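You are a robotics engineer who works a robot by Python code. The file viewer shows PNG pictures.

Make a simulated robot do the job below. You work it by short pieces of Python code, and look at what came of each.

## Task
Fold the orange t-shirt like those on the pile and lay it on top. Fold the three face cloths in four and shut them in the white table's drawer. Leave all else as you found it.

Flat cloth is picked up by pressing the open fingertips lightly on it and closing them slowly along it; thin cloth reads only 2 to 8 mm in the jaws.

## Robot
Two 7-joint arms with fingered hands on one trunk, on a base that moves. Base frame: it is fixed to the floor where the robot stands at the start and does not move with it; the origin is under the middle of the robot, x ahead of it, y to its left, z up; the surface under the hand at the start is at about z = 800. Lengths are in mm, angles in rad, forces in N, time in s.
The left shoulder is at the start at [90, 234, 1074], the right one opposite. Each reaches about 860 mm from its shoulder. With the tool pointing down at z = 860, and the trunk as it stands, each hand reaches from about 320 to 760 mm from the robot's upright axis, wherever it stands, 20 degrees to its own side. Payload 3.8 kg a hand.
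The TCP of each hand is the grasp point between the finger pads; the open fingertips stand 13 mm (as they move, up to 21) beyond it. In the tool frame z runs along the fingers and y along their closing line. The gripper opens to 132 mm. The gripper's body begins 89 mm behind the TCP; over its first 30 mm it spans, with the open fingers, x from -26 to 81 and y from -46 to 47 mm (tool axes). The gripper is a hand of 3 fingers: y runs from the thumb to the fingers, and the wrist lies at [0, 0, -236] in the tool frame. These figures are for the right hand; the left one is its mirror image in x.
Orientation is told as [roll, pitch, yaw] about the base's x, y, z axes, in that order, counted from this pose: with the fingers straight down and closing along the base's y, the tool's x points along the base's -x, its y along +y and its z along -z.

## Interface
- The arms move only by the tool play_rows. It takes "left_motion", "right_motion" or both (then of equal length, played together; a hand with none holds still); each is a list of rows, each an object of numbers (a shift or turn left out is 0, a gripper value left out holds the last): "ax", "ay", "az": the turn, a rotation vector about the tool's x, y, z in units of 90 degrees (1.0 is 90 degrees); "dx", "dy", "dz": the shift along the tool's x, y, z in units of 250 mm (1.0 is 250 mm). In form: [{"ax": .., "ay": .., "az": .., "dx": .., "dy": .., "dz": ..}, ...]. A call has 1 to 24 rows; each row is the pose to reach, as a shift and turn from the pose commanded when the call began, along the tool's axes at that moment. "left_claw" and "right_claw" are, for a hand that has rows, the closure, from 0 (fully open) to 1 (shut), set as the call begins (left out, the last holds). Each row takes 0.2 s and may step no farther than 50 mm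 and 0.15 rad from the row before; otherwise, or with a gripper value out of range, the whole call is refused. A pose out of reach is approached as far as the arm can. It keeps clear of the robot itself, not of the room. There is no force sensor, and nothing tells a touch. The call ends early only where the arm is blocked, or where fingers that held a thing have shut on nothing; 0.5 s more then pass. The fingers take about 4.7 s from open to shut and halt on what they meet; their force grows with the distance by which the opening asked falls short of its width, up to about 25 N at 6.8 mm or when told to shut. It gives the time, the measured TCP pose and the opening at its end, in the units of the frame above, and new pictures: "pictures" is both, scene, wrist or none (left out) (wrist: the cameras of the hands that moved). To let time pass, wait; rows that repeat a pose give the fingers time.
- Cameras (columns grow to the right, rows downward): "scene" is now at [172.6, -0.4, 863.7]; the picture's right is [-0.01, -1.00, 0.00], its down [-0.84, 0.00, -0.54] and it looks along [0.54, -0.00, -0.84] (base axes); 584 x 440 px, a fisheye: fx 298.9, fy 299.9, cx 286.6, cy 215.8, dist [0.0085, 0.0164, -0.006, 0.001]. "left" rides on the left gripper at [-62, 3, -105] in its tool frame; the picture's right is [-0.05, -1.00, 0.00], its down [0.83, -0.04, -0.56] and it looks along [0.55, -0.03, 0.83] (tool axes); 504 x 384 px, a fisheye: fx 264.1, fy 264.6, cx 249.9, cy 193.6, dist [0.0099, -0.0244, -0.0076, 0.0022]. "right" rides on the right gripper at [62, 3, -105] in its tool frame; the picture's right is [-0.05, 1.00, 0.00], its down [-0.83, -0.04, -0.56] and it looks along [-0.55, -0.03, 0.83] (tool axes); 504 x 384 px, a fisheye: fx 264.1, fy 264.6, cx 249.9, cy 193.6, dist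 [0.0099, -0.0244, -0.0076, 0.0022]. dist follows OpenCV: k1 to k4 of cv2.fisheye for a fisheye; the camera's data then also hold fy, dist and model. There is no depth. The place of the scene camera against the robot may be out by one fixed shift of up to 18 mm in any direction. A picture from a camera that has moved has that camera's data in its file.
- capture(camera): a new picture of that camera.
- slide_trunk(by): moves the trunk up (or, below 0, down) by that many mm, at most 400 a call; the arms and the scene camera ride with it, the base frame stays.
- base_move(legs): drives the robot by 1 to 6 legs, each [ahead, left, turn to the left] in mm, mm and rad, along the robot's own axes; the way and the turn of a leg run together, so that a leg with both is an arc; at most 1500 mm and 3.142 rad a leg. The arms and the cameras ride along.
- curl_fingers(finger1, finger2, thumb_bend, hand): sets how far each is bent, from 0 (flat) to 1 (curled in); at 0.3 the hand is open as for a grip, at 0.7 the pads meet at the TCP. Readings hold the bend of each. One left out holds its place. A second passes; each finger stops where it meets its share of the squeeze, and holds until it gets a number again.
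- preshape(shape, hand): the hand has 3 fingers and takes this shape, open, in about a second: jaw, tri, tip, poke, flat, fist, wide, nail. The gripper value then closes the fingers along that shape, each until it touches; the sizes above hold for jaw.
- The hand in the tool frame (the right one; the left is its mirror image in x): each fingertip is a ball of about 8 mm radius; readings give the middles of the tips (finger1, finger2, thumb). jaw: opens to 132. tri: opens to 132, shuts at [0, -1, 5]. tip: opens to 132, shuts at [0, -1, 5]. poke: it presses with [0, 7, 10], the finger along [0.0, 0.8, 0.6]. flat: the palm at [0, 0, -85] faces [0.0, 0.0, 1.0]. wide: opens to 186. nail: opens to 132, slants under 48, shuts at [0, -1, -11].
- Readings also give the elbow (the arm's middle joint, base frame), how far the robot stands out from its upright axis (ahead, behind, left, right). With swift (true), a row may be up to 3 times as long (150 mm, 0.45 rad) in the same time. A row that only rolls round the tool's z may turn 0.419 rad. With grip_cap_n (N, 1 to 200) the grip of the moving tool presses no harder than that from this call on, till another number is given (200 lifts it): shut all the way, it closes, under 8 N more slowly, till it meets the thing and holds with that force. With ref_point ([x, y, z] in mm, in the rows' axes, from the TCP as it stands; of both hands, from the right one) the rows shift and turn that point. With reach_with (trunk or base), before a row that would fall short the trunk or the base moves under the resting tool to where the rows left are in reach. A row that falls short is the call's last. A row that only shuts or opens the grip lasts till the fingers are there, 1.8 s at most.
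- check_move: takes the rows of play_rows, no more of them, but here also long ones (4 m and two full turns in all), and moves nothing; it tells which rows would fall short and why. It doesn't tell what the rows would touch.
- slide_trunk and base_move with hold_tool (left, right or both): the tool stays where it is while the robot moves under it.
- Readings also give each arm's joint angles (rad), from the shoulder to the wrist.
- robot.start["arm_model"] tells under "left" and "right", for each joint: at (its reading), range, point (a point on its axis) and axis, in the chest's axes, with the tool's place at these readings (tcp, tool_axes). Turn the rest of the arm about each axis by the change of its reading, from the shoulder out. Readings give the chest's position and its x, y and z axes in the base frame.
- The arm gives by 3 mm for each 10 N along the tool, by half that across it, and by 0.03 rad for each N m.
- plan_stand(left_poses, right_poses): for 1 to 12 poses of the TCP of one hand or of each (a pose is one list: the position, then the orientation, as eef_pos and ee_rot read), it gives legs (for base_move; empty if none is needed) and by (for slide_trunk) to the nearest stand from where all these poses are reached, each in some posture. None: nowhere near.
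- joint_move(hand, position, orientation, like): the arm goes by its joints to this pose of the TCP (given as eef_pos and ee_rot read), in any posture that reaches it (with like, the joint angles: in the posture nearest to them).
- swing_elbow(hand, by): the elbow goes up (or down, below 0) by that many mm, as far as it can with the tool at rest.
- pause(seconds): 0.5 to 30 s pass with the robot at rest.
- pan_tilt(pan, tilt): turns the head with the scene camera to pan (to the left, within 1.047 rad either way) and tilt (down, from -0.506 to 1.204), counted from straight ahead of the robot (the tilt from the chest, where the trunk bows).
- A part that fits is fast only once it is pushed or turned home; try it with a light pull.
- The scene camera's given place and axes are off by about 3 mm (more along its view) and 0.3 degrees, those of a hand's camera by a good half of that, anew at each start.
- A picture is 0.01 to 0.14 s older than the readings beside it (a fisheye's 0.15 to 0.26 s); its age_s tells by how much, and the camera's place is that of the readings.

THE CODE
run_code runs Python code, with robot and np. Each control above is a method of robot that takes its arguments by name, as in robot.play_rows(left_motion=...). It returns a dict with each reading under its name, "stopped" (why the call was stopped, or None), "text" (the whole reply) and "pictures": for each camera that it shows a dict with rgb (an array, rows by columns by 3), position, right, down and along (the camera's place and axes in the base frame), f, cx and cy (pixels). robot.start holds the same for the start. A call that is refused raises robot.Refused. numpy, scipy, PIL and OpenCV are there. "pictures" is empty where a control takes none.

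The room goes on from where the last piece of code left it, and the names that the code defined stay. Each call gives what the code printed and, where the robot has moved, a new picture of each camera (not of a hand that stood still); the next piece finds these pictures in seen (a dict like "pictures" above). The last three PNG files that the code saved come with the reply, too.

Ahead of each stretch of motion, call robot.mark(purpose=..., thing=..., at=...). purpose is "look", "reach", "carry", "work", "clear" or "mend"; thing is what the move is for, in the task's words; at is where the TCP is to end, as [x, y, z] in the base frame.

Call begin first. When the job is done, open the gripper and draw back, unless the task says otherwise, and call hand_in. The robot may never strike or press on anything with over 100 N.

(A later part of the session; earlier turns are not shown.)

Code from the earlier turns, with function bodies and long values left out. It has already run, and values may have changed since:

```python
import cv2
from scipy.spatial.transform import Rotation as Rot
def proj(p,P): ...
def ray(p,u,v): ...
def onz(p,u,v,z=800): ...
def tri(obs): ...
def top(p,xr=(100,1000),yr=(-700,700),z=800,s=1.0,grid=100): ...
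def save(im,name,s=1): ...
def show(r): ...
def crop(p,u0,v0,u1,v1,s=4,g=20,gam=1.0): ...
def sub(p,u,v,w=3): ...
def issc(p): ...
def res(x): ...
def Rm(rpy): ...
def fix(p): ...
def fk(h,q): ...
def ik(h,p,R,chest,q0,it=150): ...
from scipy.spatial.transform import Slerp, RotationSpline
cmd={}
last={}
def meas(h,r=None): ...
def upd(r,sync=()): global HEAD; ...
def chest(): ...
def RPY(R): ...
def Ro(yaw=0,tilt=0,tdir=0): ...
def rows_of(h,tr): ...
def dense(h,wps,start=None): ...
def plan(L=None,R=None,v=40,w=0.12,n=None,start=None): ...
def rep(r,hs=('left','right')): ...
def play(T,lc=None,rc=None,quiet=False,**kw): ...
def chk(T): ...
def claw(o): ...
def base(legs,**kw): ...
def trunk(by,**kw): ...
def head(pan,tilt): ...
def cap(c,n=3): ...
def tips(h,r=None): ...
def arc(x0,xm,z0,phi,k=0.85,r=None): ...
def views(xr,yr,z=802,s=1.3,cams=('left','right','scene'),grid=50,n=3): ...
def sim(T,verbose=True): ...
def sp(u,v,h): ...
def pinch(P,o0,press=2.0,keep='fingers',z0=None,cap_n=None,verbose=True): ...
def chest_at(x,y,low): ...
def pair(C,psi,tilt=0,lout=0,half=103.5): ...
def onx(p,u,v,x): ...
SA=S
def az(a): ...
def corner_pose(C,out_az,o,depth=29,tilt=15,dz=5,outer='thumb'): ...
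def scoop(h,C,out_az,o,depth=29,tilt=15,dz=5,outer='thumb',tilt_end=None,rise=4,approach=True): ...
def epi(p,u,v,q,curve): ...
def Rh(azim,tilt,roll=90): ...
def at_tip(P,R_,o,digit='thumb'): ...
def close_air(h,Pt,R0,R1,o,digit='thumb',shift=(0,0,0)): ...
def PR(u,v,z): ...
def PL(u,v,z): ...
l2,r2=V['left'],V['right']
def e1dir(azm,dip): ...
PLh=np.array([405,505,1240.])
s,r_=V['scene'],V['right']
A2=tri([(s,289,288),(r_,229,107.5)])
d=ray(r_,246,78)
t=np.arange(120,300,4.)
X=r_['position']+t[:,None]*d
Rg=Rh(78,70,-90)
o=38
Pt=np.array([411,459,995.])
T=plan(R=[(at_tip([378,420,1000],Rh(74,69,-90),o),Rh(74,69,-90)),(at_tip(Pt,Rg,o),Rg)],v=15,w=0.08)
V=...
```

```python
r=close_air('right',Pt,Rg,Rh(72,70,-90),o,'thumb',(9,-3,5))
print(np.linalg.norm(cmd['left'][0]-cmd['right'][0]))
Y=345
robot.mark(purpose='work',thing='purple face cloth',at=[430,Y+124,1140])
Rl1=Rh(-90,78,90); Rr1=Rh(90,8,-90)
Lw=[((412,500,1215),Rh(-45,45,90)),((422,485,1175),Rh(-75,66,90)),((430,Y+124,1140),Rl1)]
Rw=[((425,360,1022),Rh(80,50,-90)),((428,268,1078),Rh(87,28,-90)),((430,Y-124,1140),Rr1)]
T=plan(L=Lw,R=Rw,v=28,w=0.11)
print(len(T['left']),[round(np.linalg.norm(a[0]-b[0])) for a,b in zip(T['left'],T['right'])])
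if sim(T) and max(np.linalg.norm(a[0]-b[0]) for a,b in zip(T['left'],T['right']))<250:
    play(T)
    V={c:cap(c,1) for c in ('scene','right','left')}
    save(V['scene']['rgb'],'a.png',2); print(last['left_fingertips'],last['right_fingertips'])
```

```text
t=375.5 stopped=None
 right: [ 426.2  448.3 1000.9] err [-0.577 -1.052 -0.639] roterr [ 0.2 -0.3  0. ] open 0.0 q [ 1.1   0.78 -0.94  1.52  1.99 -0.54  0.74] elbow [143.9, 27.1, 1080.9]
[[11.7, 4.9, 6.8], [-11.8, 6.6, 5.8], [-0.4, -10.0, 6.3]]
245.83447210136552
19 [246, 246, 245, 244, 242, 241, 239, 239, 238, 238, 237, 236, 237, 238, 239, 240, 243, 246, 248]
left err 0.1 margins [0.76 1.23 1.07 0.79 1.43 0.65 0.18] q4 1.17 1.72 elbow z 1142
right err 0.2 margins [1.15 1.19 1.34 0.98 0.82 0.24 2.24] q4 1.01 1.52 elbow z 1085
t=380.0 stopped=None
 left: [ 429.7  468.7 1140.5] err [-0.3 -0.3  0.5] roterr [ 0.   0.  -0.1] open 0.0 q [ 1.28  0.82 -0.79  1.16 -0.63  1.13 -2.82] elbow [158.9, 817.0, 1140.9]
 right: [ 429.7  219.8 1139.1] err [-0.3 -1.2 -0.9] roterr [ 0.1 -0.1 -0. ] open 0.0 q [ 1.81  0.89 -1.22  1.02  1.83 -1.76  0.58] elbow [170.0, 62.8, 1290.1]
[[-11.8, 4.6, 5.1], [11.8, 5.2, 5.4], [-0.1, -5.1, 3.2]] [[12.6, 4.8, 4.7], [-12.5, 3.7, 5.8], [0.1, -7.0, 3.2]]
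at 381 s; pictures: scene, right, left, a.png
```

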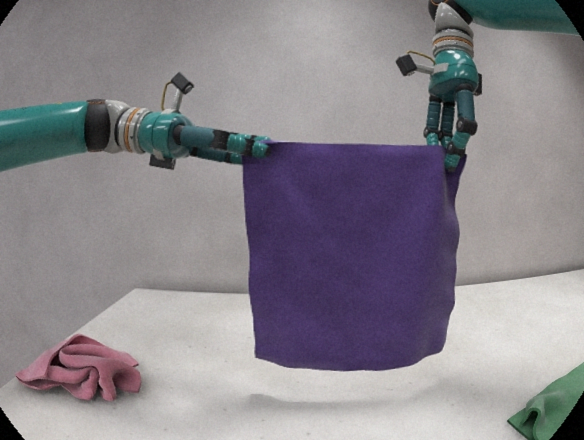

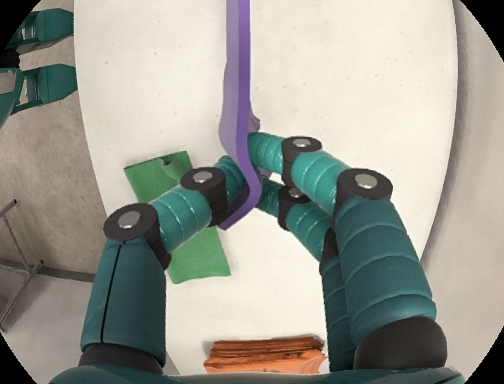

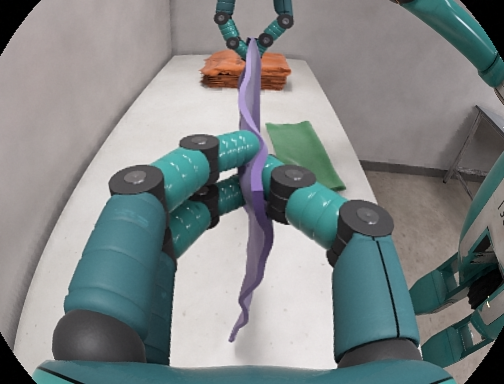

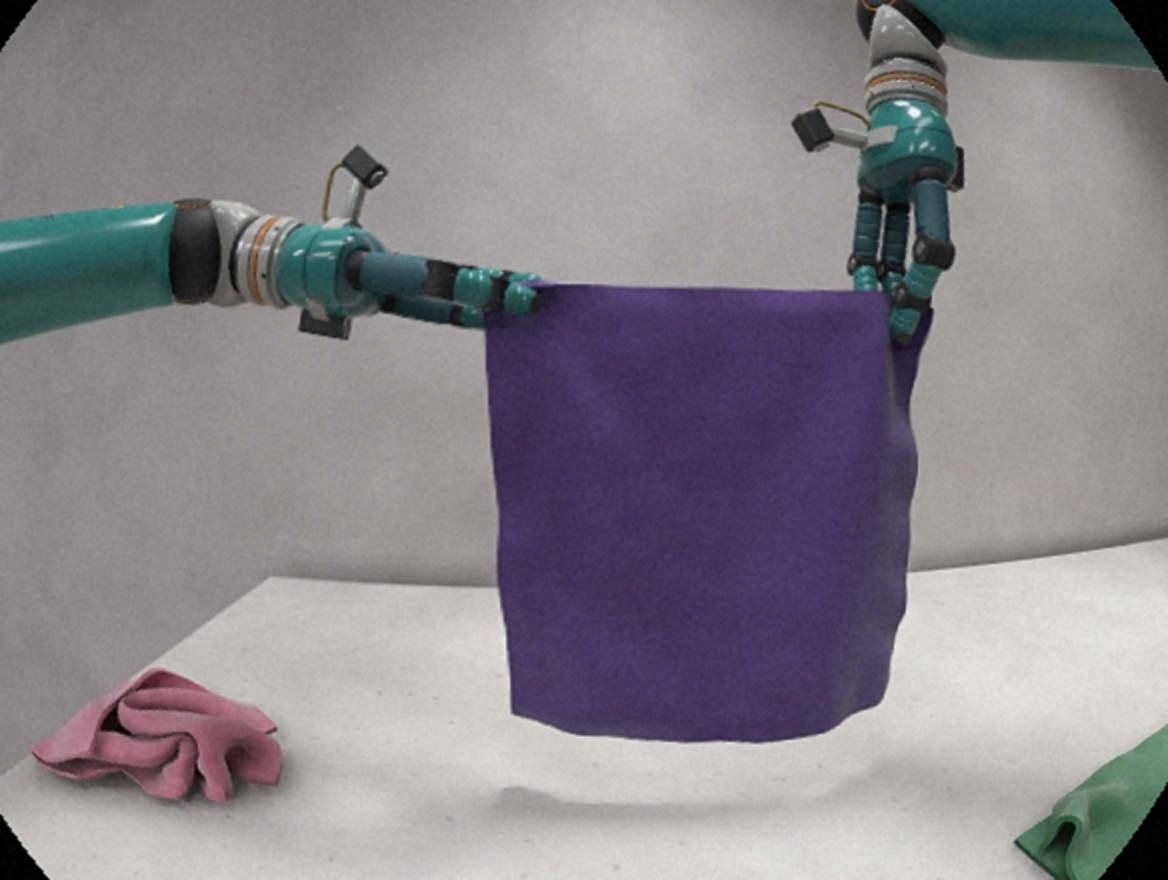

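```python
robot.mark(purpose='work',thing='purple face cloth',at=[258,Y+123,962])
W=[(415,1090,123),(365,1052,123),(305,1008,123),(258,962,123)]
T=plan(L=[((x,Y+h,z+4),Rh(-90,76-2*i,90)) for i,(x,z,h) in enumerate(W)],R=[((x,Y-h,z),Rr1) for i,(x,z,h) in enumerate(W)],v=20)
print(len(T['left']))
if sim(T):
    play(T); head(-0.1,0.45)
    V=views((170,520),(130,570),802,2.0)
    save(V['scene']['rgb'],'c.png',2)
```

```text
16
left err 0.2 margins [1.7  1.22 1.65 0.61 2.03 0.88 0.16] q4 1.16 1.9 elbow z 1079
right err 0.3 margins [1.16 1.29 1.3  0.47 1.03 0.25 1.93] q4 1.02 2.05 elbow z 1227
t=385.0 stopped=None
 left: [257.8 467.7 966. ] err [-0.2 -0.3  0. ] roterr [-0.1 -0.   0.1] open 0.0 q [ 0.81  1.06 -0.88  1.9  -0.86  0.7  -2.8 ] elbow [54.9, 908.0, 1072.9]
 right: [258.1 221.1 961.2] err [ 0.1 -0.9 -0.8] roterr [-0.1 -0.2 -0.2] open 0.0 q [ 1.45  1.28 -1.29  2.05  1.7  -1.32  1.08] elbow [93.0, -59.0, 1231.0]
at 386 s; pictures: scene, right, left, a.png, b.png, c.png
```

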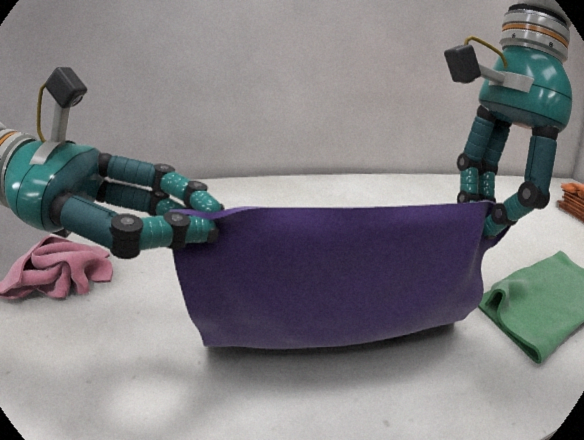

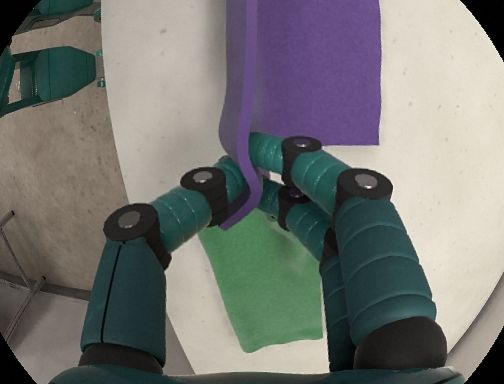

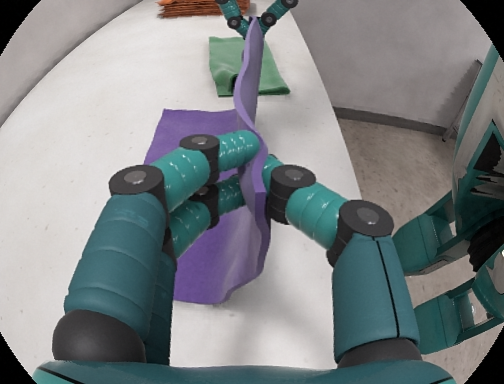

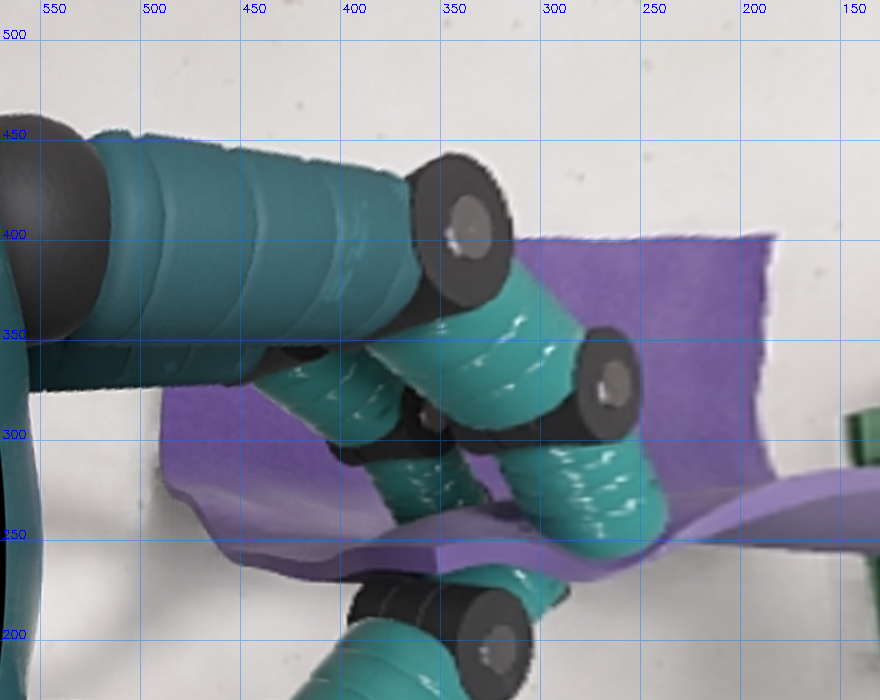

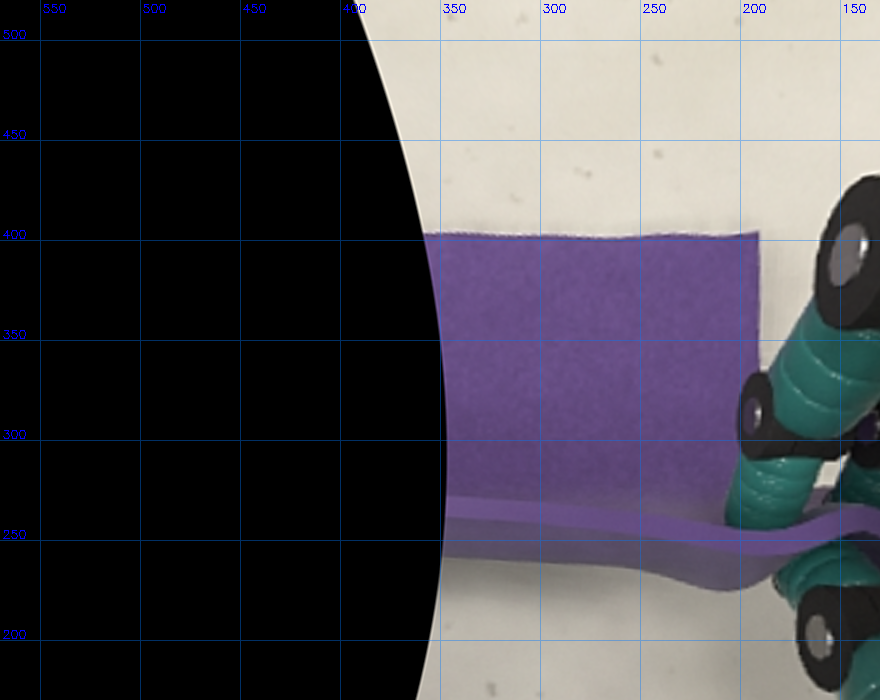

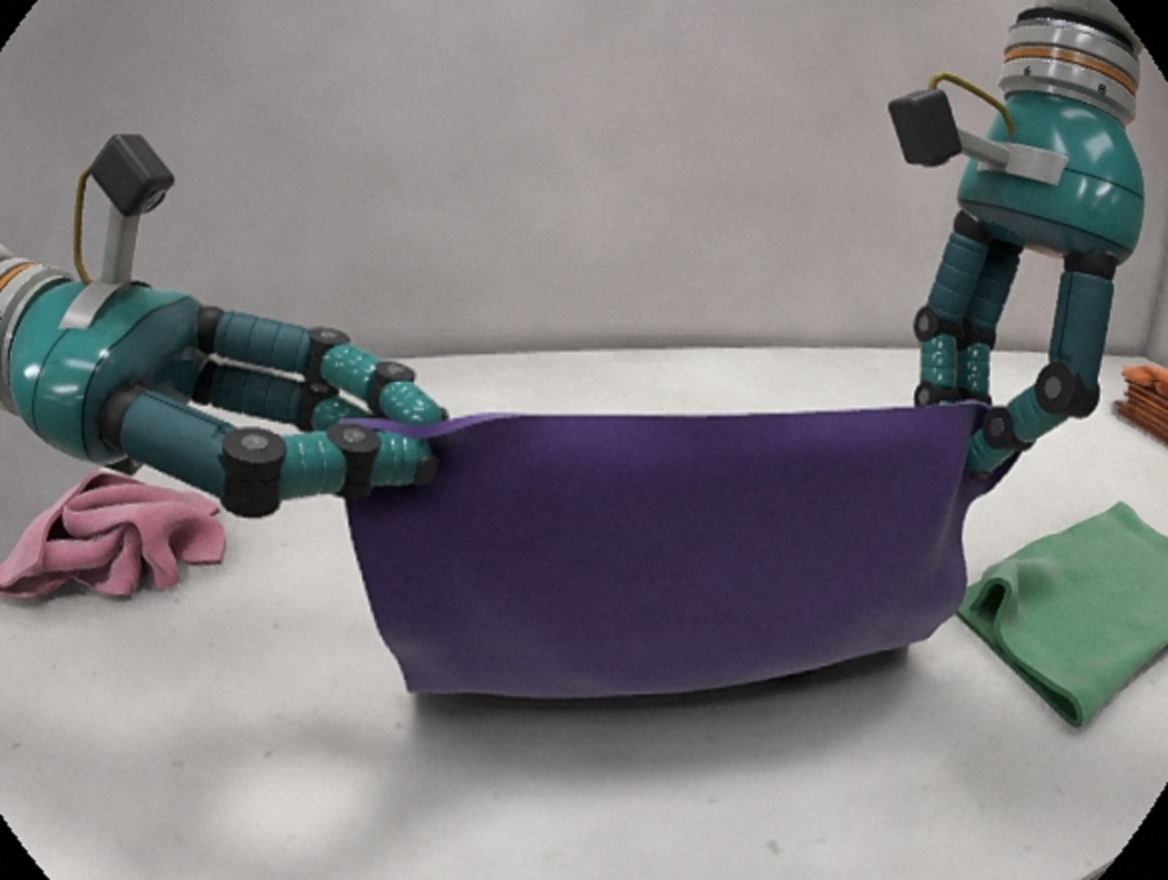

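```python
XE=402
robot.mark(purpose='work',thing='purple face cloth',at=[XE-16,464,832])
Lw=[((XE-132,467,945),Ro(-82,68,-90)),((XE-98,466,902),Ro(-58,62,-90)),((XE-56,465,860),Ro(-28,56,-90)),((XE-17,464,832),Ro(-8,51,-90))]
Rw=[((XE-136,221,942),Ro(-90,8,100)),((XE-110,221,902),Ro(-90,9,140)),((XE-76,221,864),Ro(-90,15,170)),((XE-45,221,838),Ro(-90,22,180))]
T=plan(L=Lw,R=Rw,v=18)
print(len(T['left']))
if sim(T):
    play(T); print(tips('left'),tips('right'))
    V=views((190,470),(140,560),806,2.2)
```

```text
16
left err 0.2 margins [1.75 1.15 1.17 0.62 2.   1.21 0.23] q4 1.18 1.89 elbow z 1073
right err 0.2 margins [1.52 1.06 1.12 0.48 1.06 0.4  1.93] q4 0.94 2.04 elbow z 1141
t=390.1 stopped=None
 left: [385.2 463.9 832.1] err [ 0.2 -0.1  0.1] roterr [ 0.2 -0.3 -0.2] open 0.0 q [ 1.22  0.75 -1.38  1.19 -0.75  0.8  -1.59] elbow [155.9, 801.9, 1096.0]
 right: [357.1 220.8 837.7] err [ 0.1 -0.2 -0.3] roterr [-0.  -0.1 -0.2] open 0.0 q [ 1.4   0.66 -1.42  0.95  1.78 -1.62  0.55] elbow [189.1, 89.8, 1138.0]
[[397.897 462.062 827.398]
 [374.282 464.04  823.37 ]
 [384.56  458.223 834.002]] [[359.842 233.391 831.549]
 [358.331 208.296 830.939]
 [349.412 220.925 837.34 ]]
at 390 s; pictures: scene, right, left, a.png, b.png, c.png
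```

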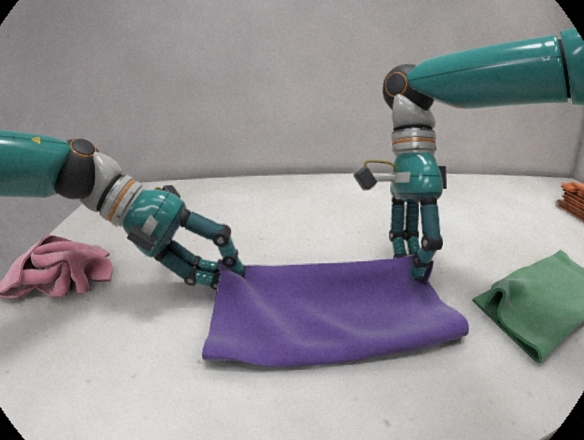

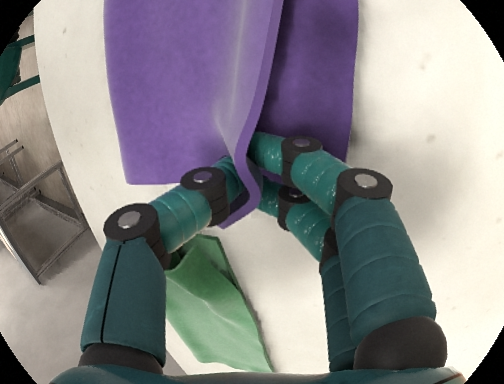

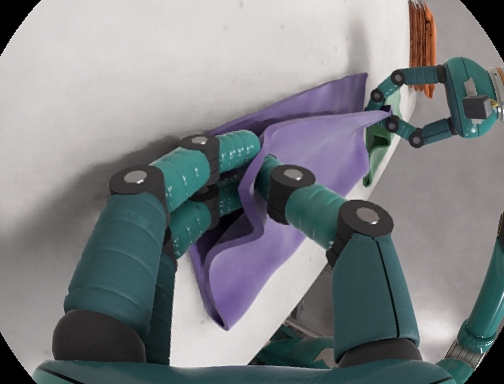

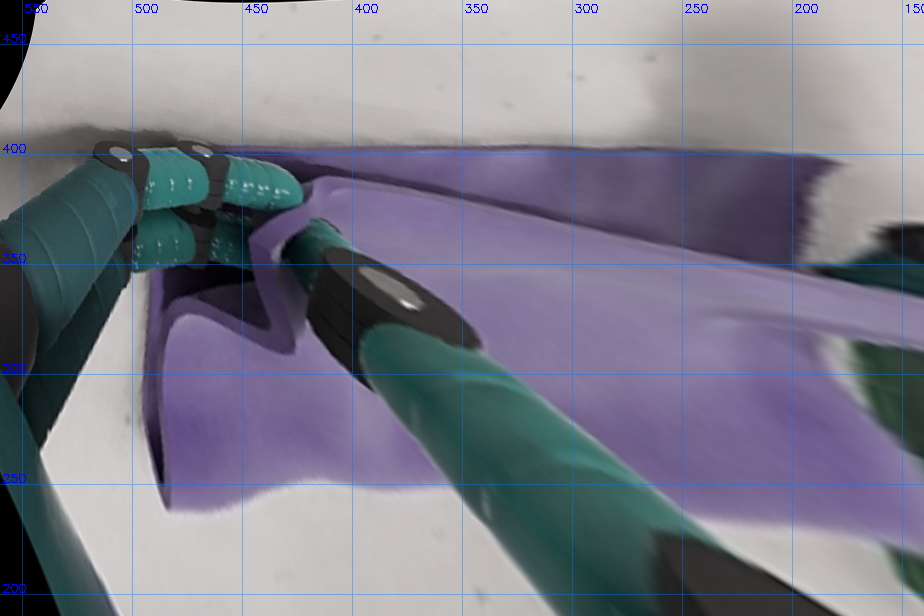

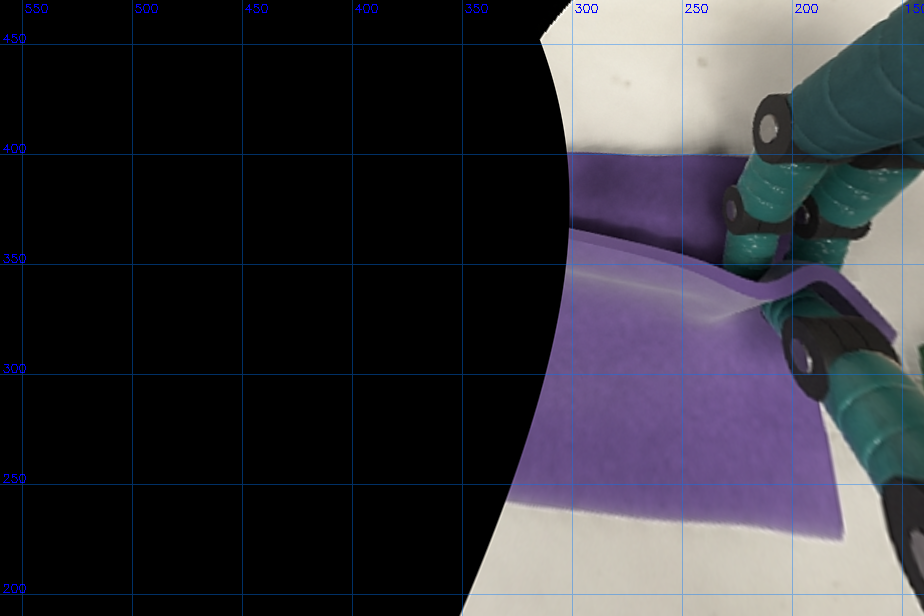

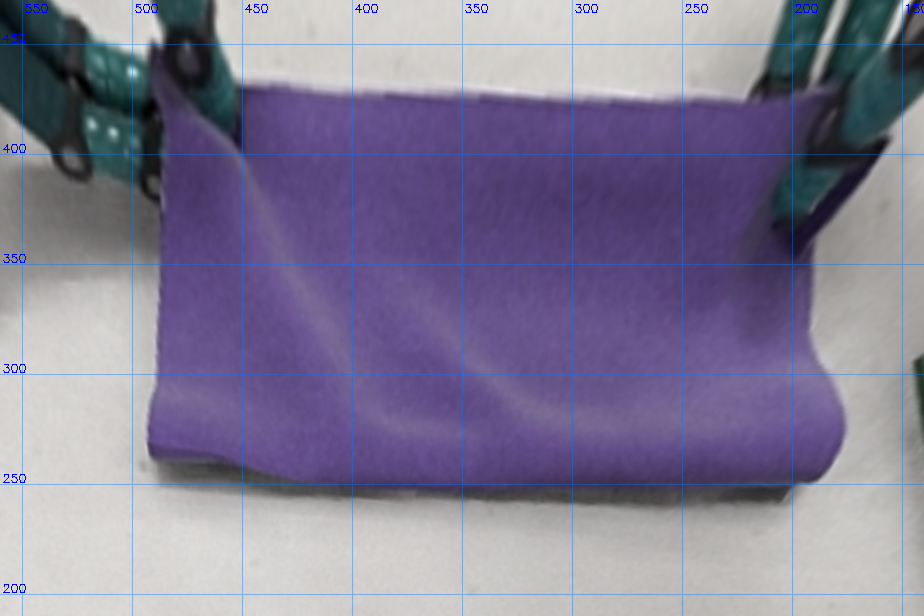

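```python
RlE=Lw[-1][1]; RrE=Rw[-1][1]
pl=np.array([387,464,829.]); pr=np.array([368,221,834.])
play(plan(L=[(pl,RlE)],R=[(pr,RrE)],v=8),quiet=True)
robot.mark(purpose='clear',thing='purple face cloth',at=[380,570,960])
n=7; Rr2=Ro(-90,8,180); sl=Slerp([0,1],Rot.from_matrix([RrE,Rr2]))
f0=pl+RlE@np.array([0,5,5.])
T={'left':[(f0+np.array([8,26,-4])*(i/n)**1.5-RlE@np.array([0,5+min(36,5.6*i)/2*1.15,5]),RlE) for i in range(1,n+1)],
   'right':[(pr+np.array([16,0,6])*i/n,sl(i/n).as_matrix()) for i in range(1,n+1)]}
st={h:T[h][-1] for h in T}
T2=plan(L=[(st['left'][0]+[12,26,14],RlE),((395,560,930),Ro(15,35,-80)),((370,590,985),Ro(45,15,-60))],R=[(st['right'][0]+[14,-4,35],Rr2),((380,215,930),Ro(-90,3,180)),((340,220,1000),Ro(-90,0,0))],v=32,start=st)
T={h:T[h]+T2[h] for h in T}
if sim(T):
    play(T,lc=claw(40),rc=claw(44))
    V=views((190,470),(140,560),806,2.2)
```

```text
left err 0.2 margins [0.99 1.14 0.62 0.83 1.76 1.1  1.37] q4 1.12 1.68 elbow z 1094
right err 0.2 margins [1.37 1.04 1.15 0.83 1.1  0.41 2.05] q4 0.9 1.68 elbow z 1137
t=395.4 stopped=None
 left: [370.3 590.2 985.6] err [0.3 0.2 0.6] roterr [-0.1 -0.2  0.1] open 41.2 q [ 1.98  1.07 -1.94  1.68 -1.1   0.9   0.  ] elbow [130.9, 829.2, 1322.1]
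 right: [339.8 219.4 999.2] err [-0.2 -0.6 -0.8] roterr [-0.1  0.1  0.2] open 44.5 q [ 1.62  1.08 -1.34  1.68  1.72 -1.52  0.94] elbow [141.9, -3.9, 1246.9]
at 395 s; pictures: scene, right, left, a.png, b.png, c.png
```

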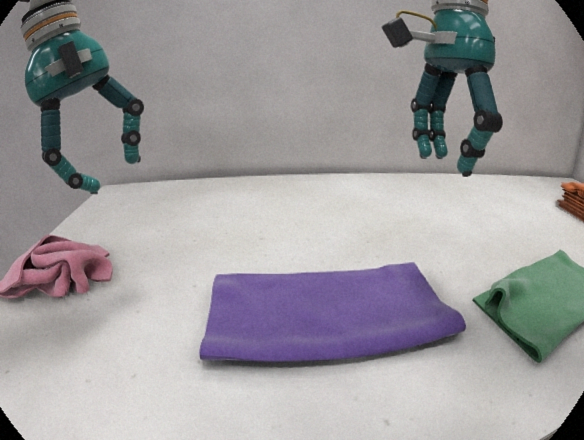

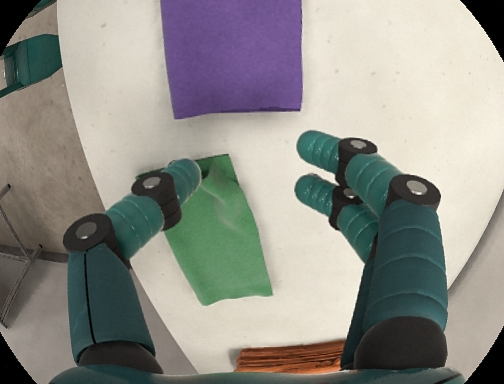

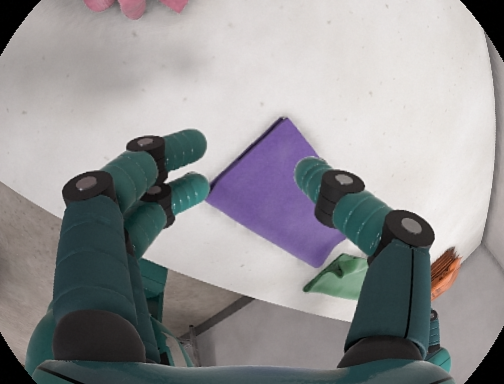

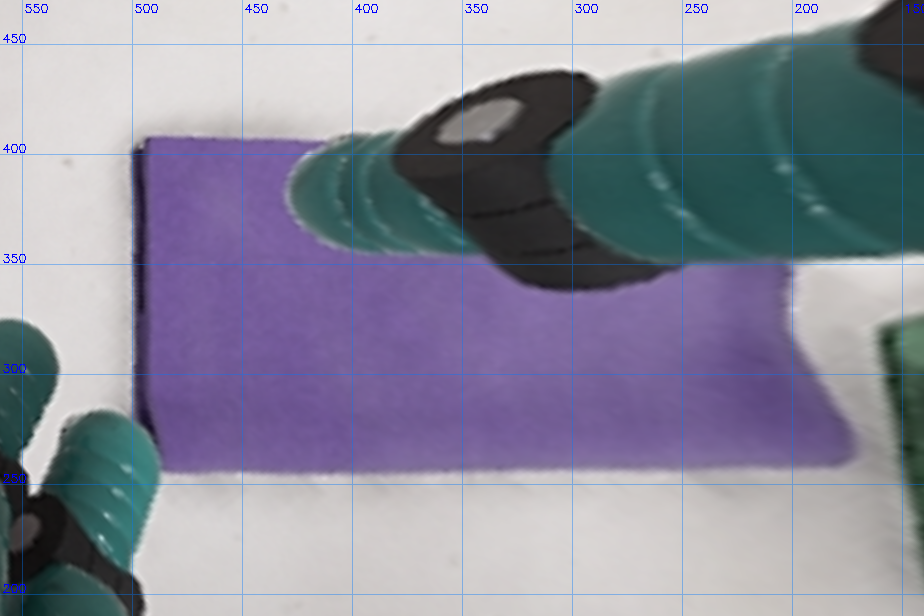

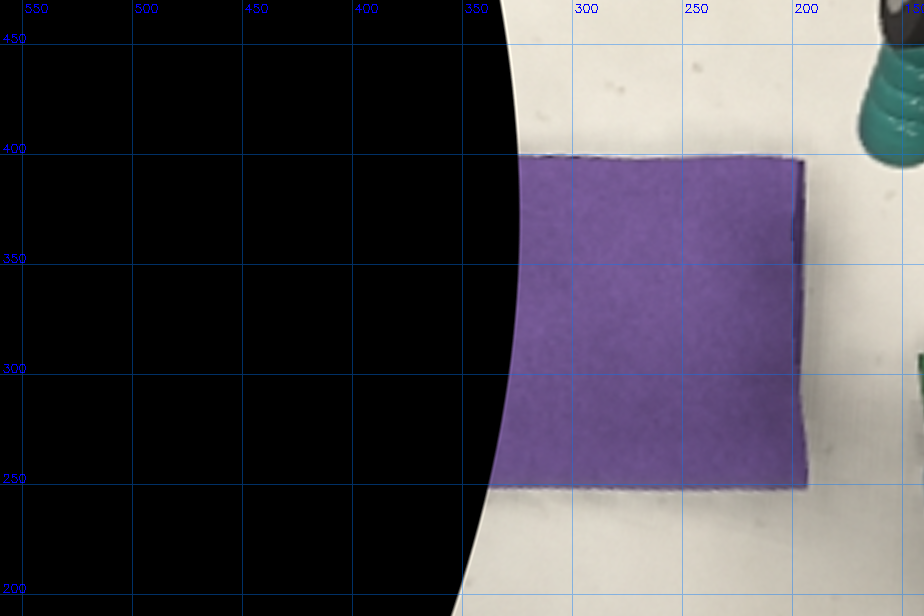

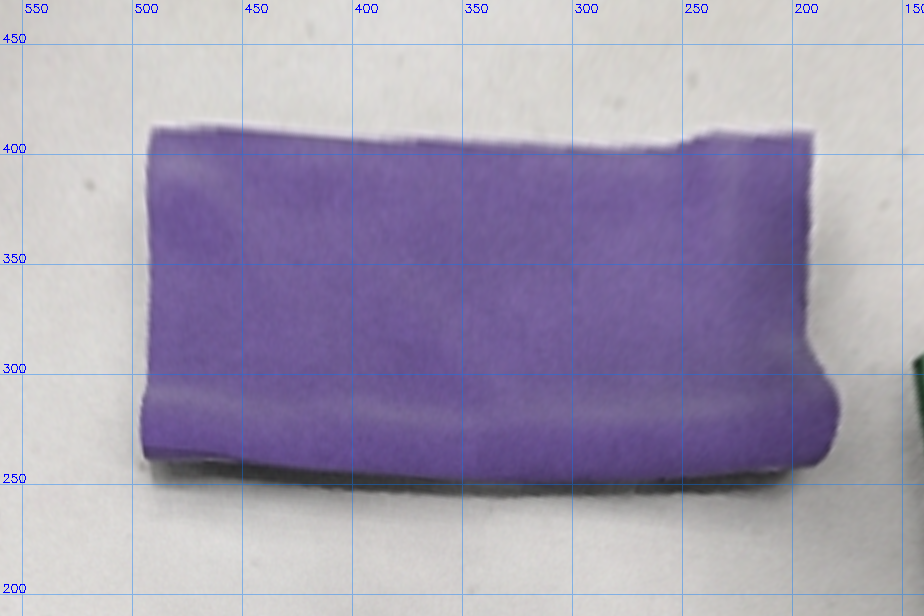

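```python
print(last['stands out'],last['robot x, y, heading'])
s1=cap('scene',6); save(crop(s1,0,225,125,310,9,10,0.7),'a.png')
save(crop(l2,250,0,400,60,7,10,0.7),'b.png')
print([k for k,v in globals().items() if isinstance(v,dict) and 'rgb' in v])
```

```text
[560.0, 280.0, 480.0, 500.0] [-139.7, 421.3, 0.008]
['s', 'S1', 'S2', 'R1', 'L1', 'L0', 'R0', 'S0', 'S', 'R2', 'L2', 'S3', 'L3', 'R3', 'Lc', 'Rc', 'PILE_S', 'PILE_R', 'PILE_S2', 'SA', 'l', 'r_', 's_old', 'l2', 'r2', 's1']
at 395 s; pictures: a.png, b.png
```

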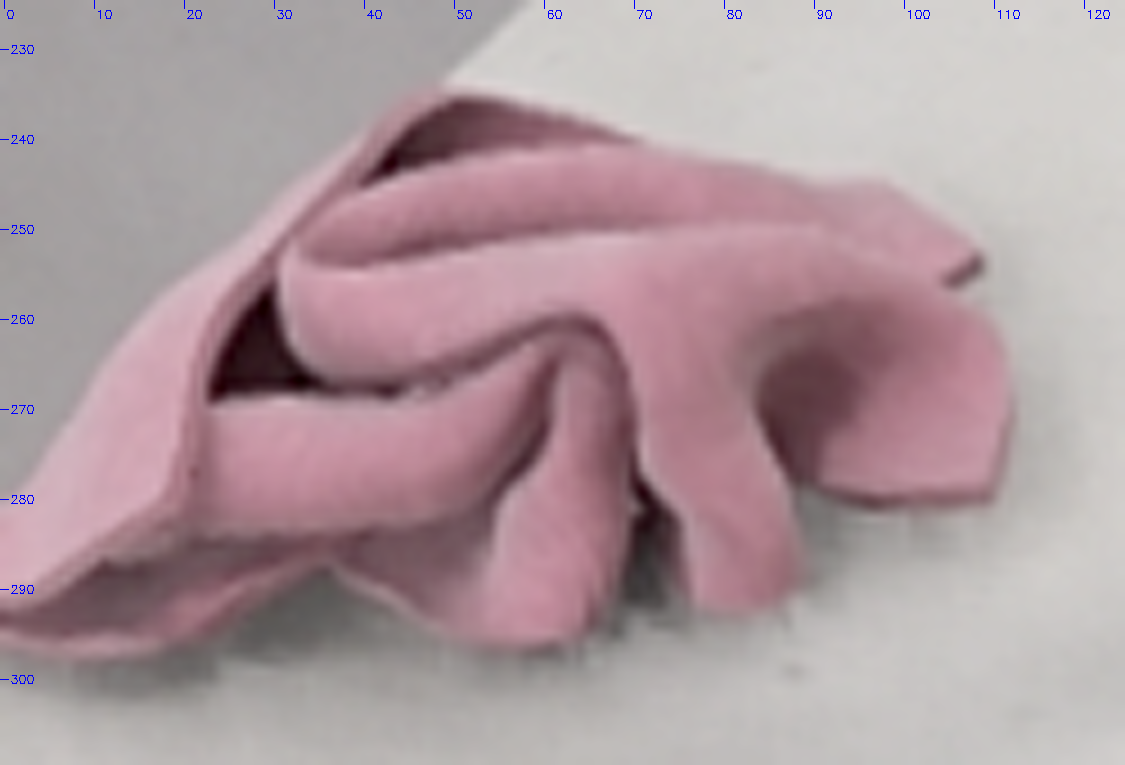

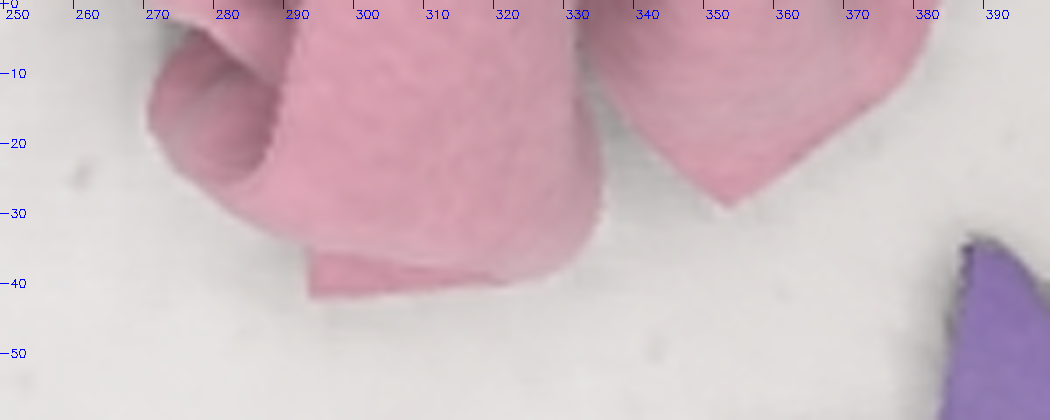

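```python
for k in ['S0','S','S1','S2','S3','SA','L0','R0','L1','L2','L3','Lc']:
    p=globals()[k]; print(k,np.round(p['position']),np.round(p['along'],2))
def sheet(ks,n=3):
    ims=[cv2.resize(globals()[k]['rgb'],(504,384)) for k in ks]
    ims=[cv2.putText(np.ascontiguousarray(im),k,(5,20),0,0.7,(255,255,0),2) for im,k in zip(ims,ks)]
    return np.vstack([np.hstack(ims[i:i+n]) for i in range(0,len(ims),n)])
save(sheet(['S0','S','S1','S2','S3','SA']),'a.png'); save(sheet(['L0','R0','L1','L2','L3','Lc']),'b.png')
```

```text
S0 [165.   8. 857.] [ 0.54 -0.   -0.84]
S [  70.  350. 1099.] [ 0.99  0.12 -0.1 ]
S1 [ 174.   84. 1049.] [ 0.59  0.61 -0.52]
S2 [ 173.  -65. 1044.] [ 0.58 -0.59 -0.56]
S3 [ 196. -109.  926.] [ 0.96 -0.   -0.3 ]
SA [ -52. -249. 1071.] [ 0.65  0.67 -0.34]
L0 [ 582.  189. 1067.] [-0.55 -0.03 -0.83]
R0 [ 330. -199. 1070.] [ 0.56 -0.03 -0.83]
L1 [ 582.  189. 1182.] [-0.55 -0.03 -0.83]
L2 [ 582.   71. 1069.] [-0.55 -0.03 -0.83]
L3 [803.  96. 968.] [ 0.02  0.09 -1.  ]
Lc [ 441.  540. 1095.] [-0.56 -0.03 -0.83]
at 395 s; pictures: a.png, b.png
```

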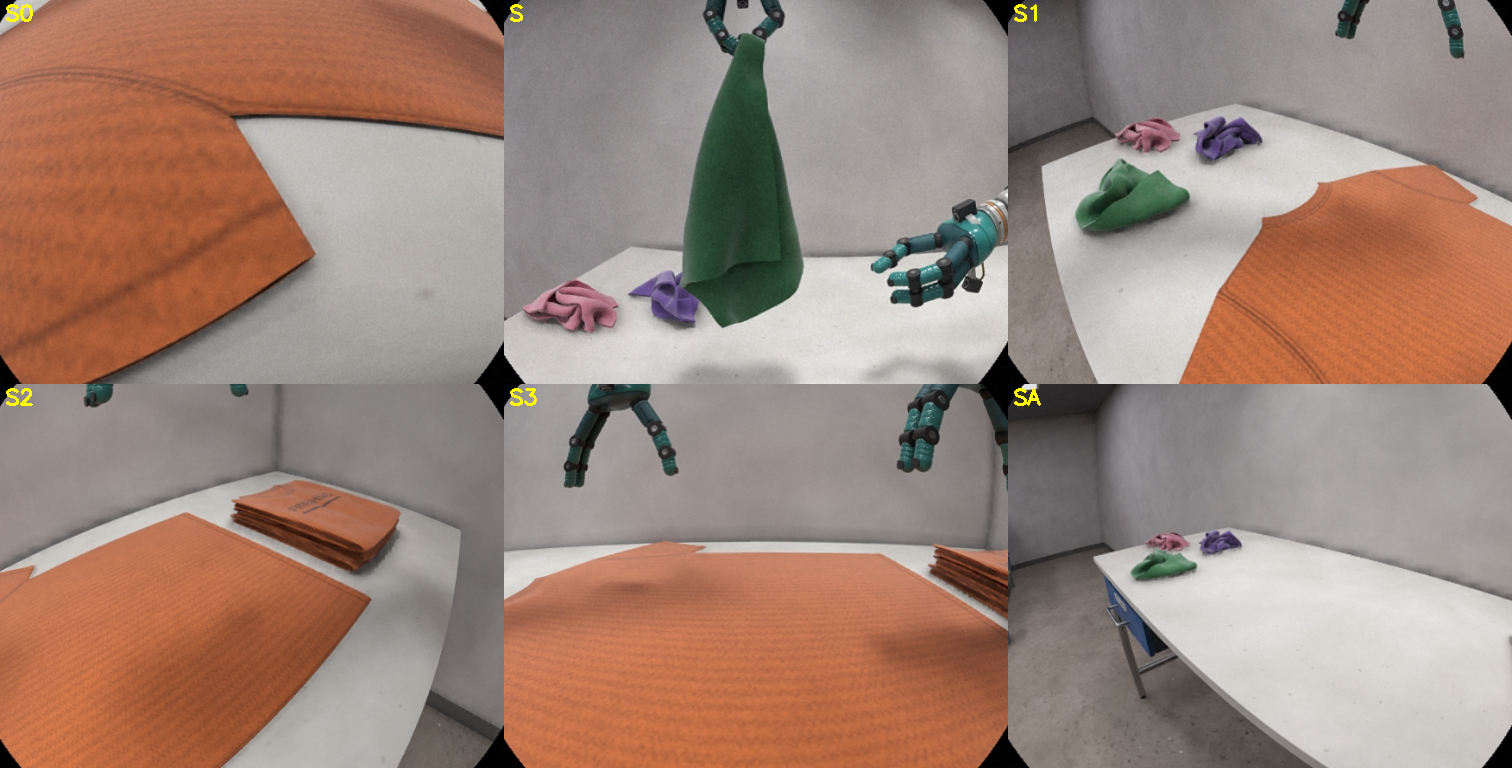

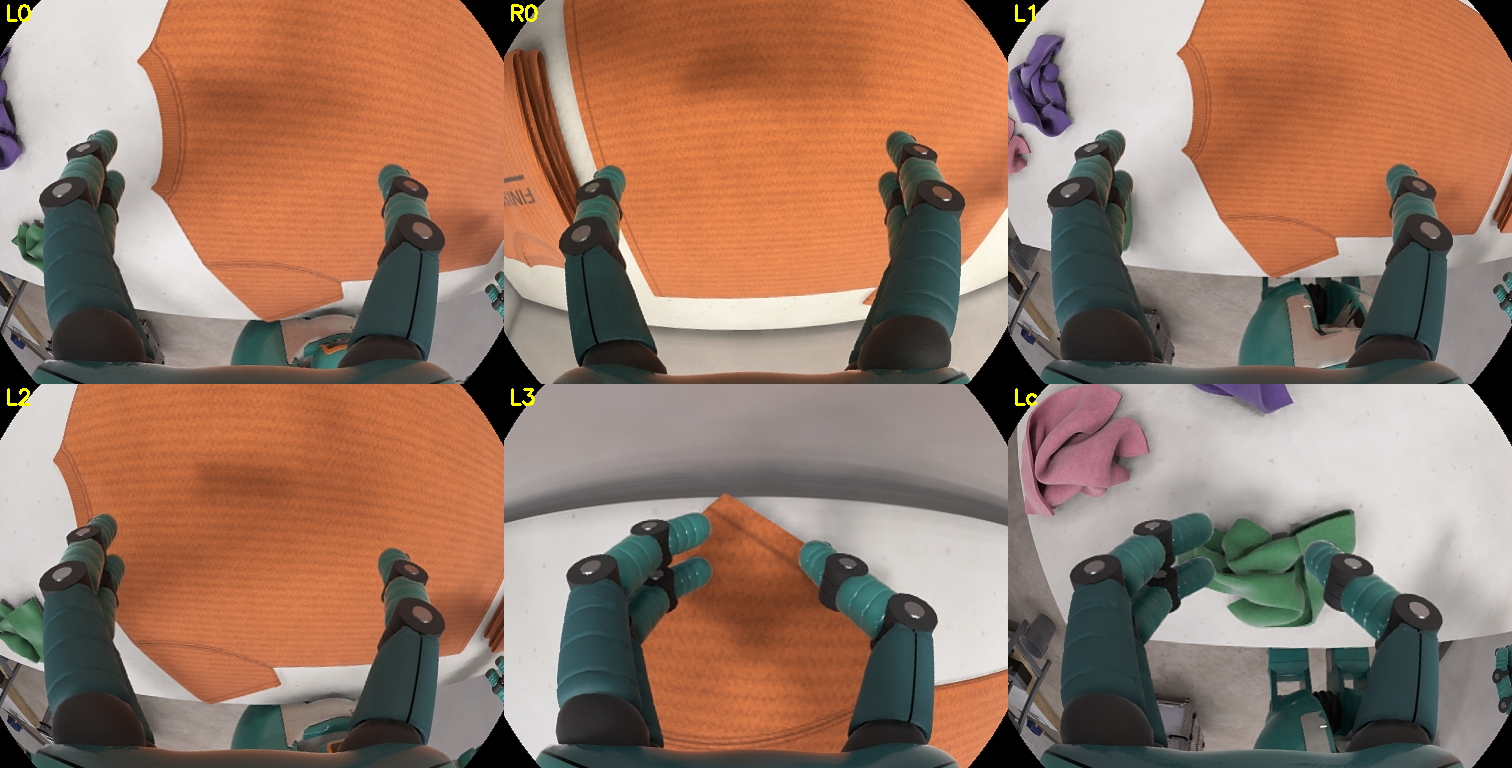

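```python
save(crop(SA,90,180,230,380,5,10,0.6),'a.png')
print(onz(SA,157,358,0))
Vn={c:cap(c,3) for c in ('left','right')}
save(crop(Vn['left'],0,200,300,384,3.5,20,0.55),'b.png'); save(crop(Vn['right'],0,0,140,200,5,20,0.55),'c.png')
print(Vn['left']['position'],Vn['right']['position'])
```

```text
[150.948 857.112   0.   ]
[ 398.5  659.5 1082. ] [ 343.8  281.2 1104.6]
at 395 s; pictures: a.png, b.png, c.png
```

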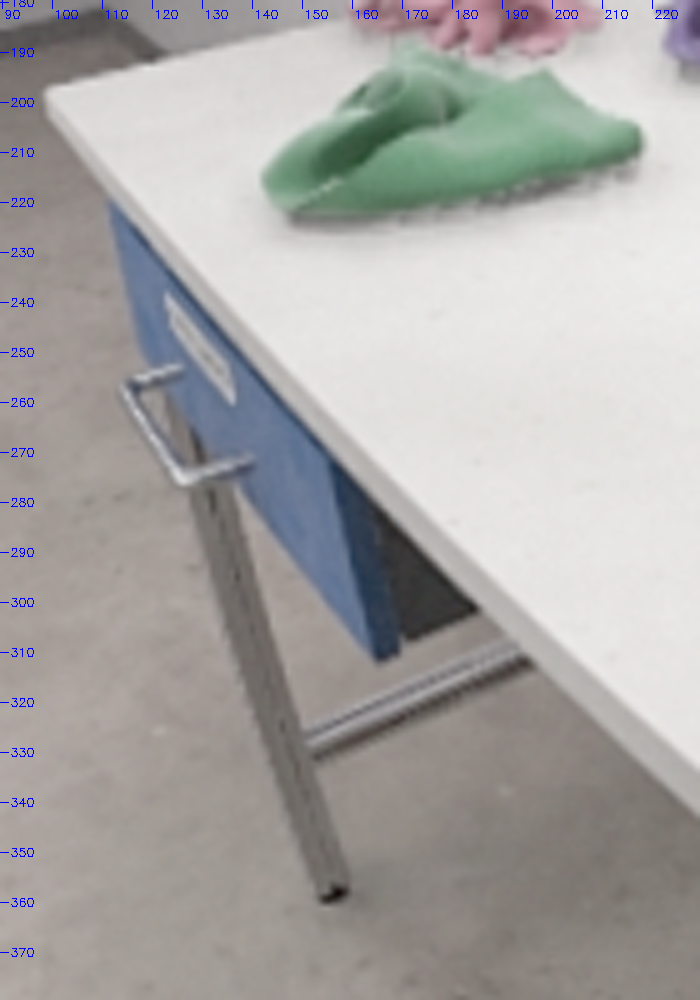

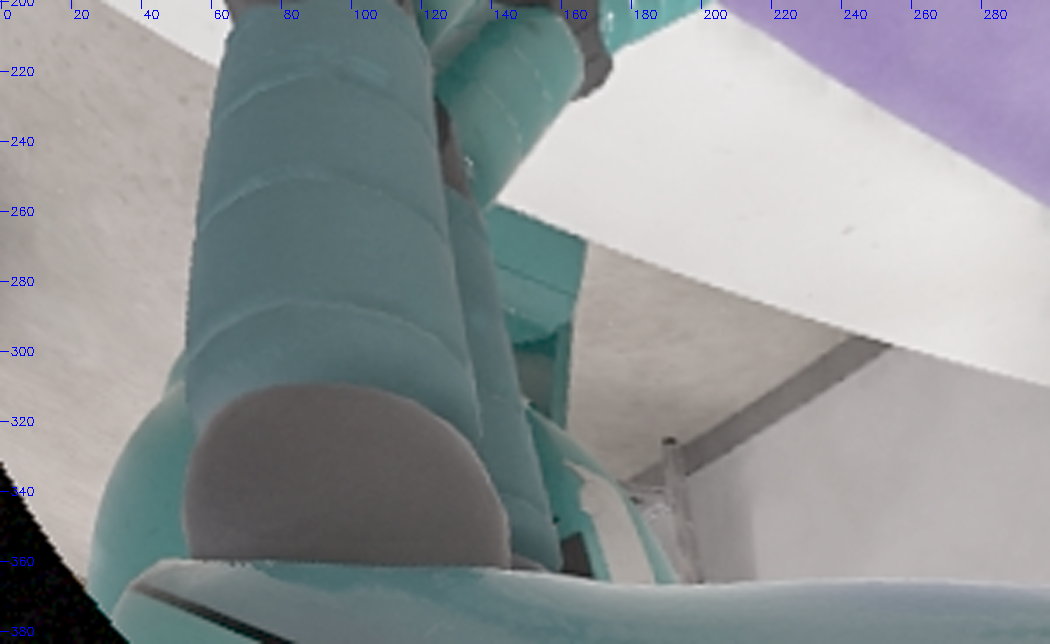

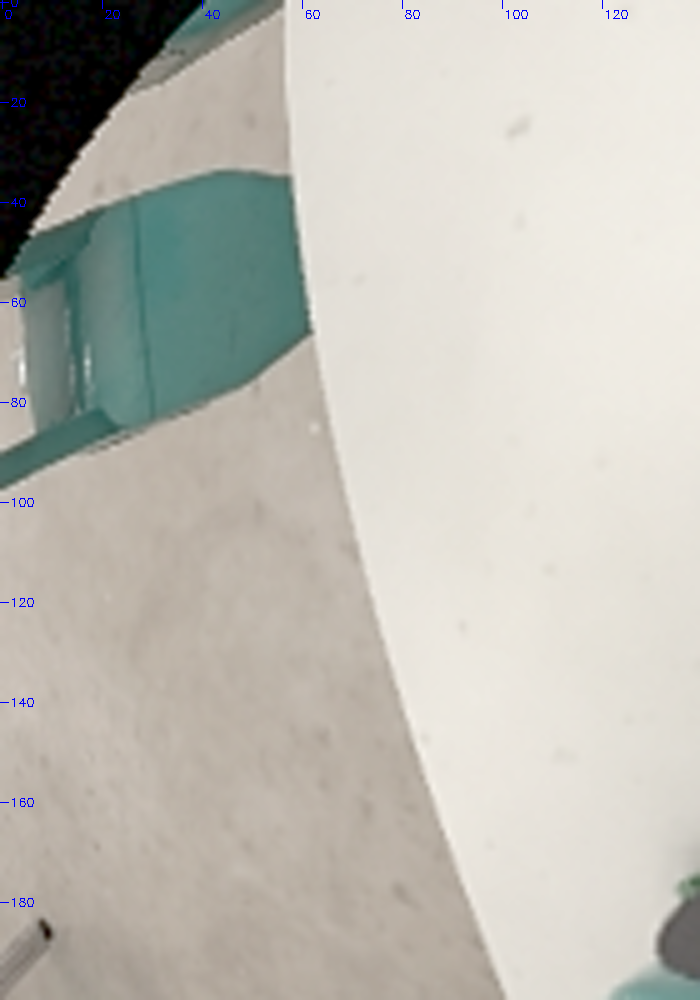

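```python
robot.mark(purpose='reach',thing='pink face cloth',at=[365,800,985])
r=base([[-4,210,-0.008]])
V={c:cap(c,5) for c in ('scene','left','right')}
s,l,r_=V['scene'],V['left'],V['right']
save(crop(s,90,190,280,320,6,10,0.75),'a.png'); save(l['rgb'],'b.png',2)
print(s['position'],l['position'],r_['position'])
```

```text
stopped:None | time:397.9 | left_eef_pos:[367.8, 789.4, 985.7] | left_ee_rot:[-0.257, 0.068, 0.766] | left_opening:41.2 | right_eef_pos:[334.2, 418.9, 999.1] | right_ee_rot:[-0.003, -0.002, -1.576] | right_opening:44.5 | robot x, y, heading:[-146.9, 629.7, -0.005] | chest position:[-162.6, 626.9, 1183.4] | trunk travel left (down, up):[-482.0, 0.0]
[  63.843  624.137 1060.5  ] [ 396.6  858.1 1081.8] [ 339.1  480.9 1104.4]
at 398 s; pictures: scene, right, left, a.png, b.png
```

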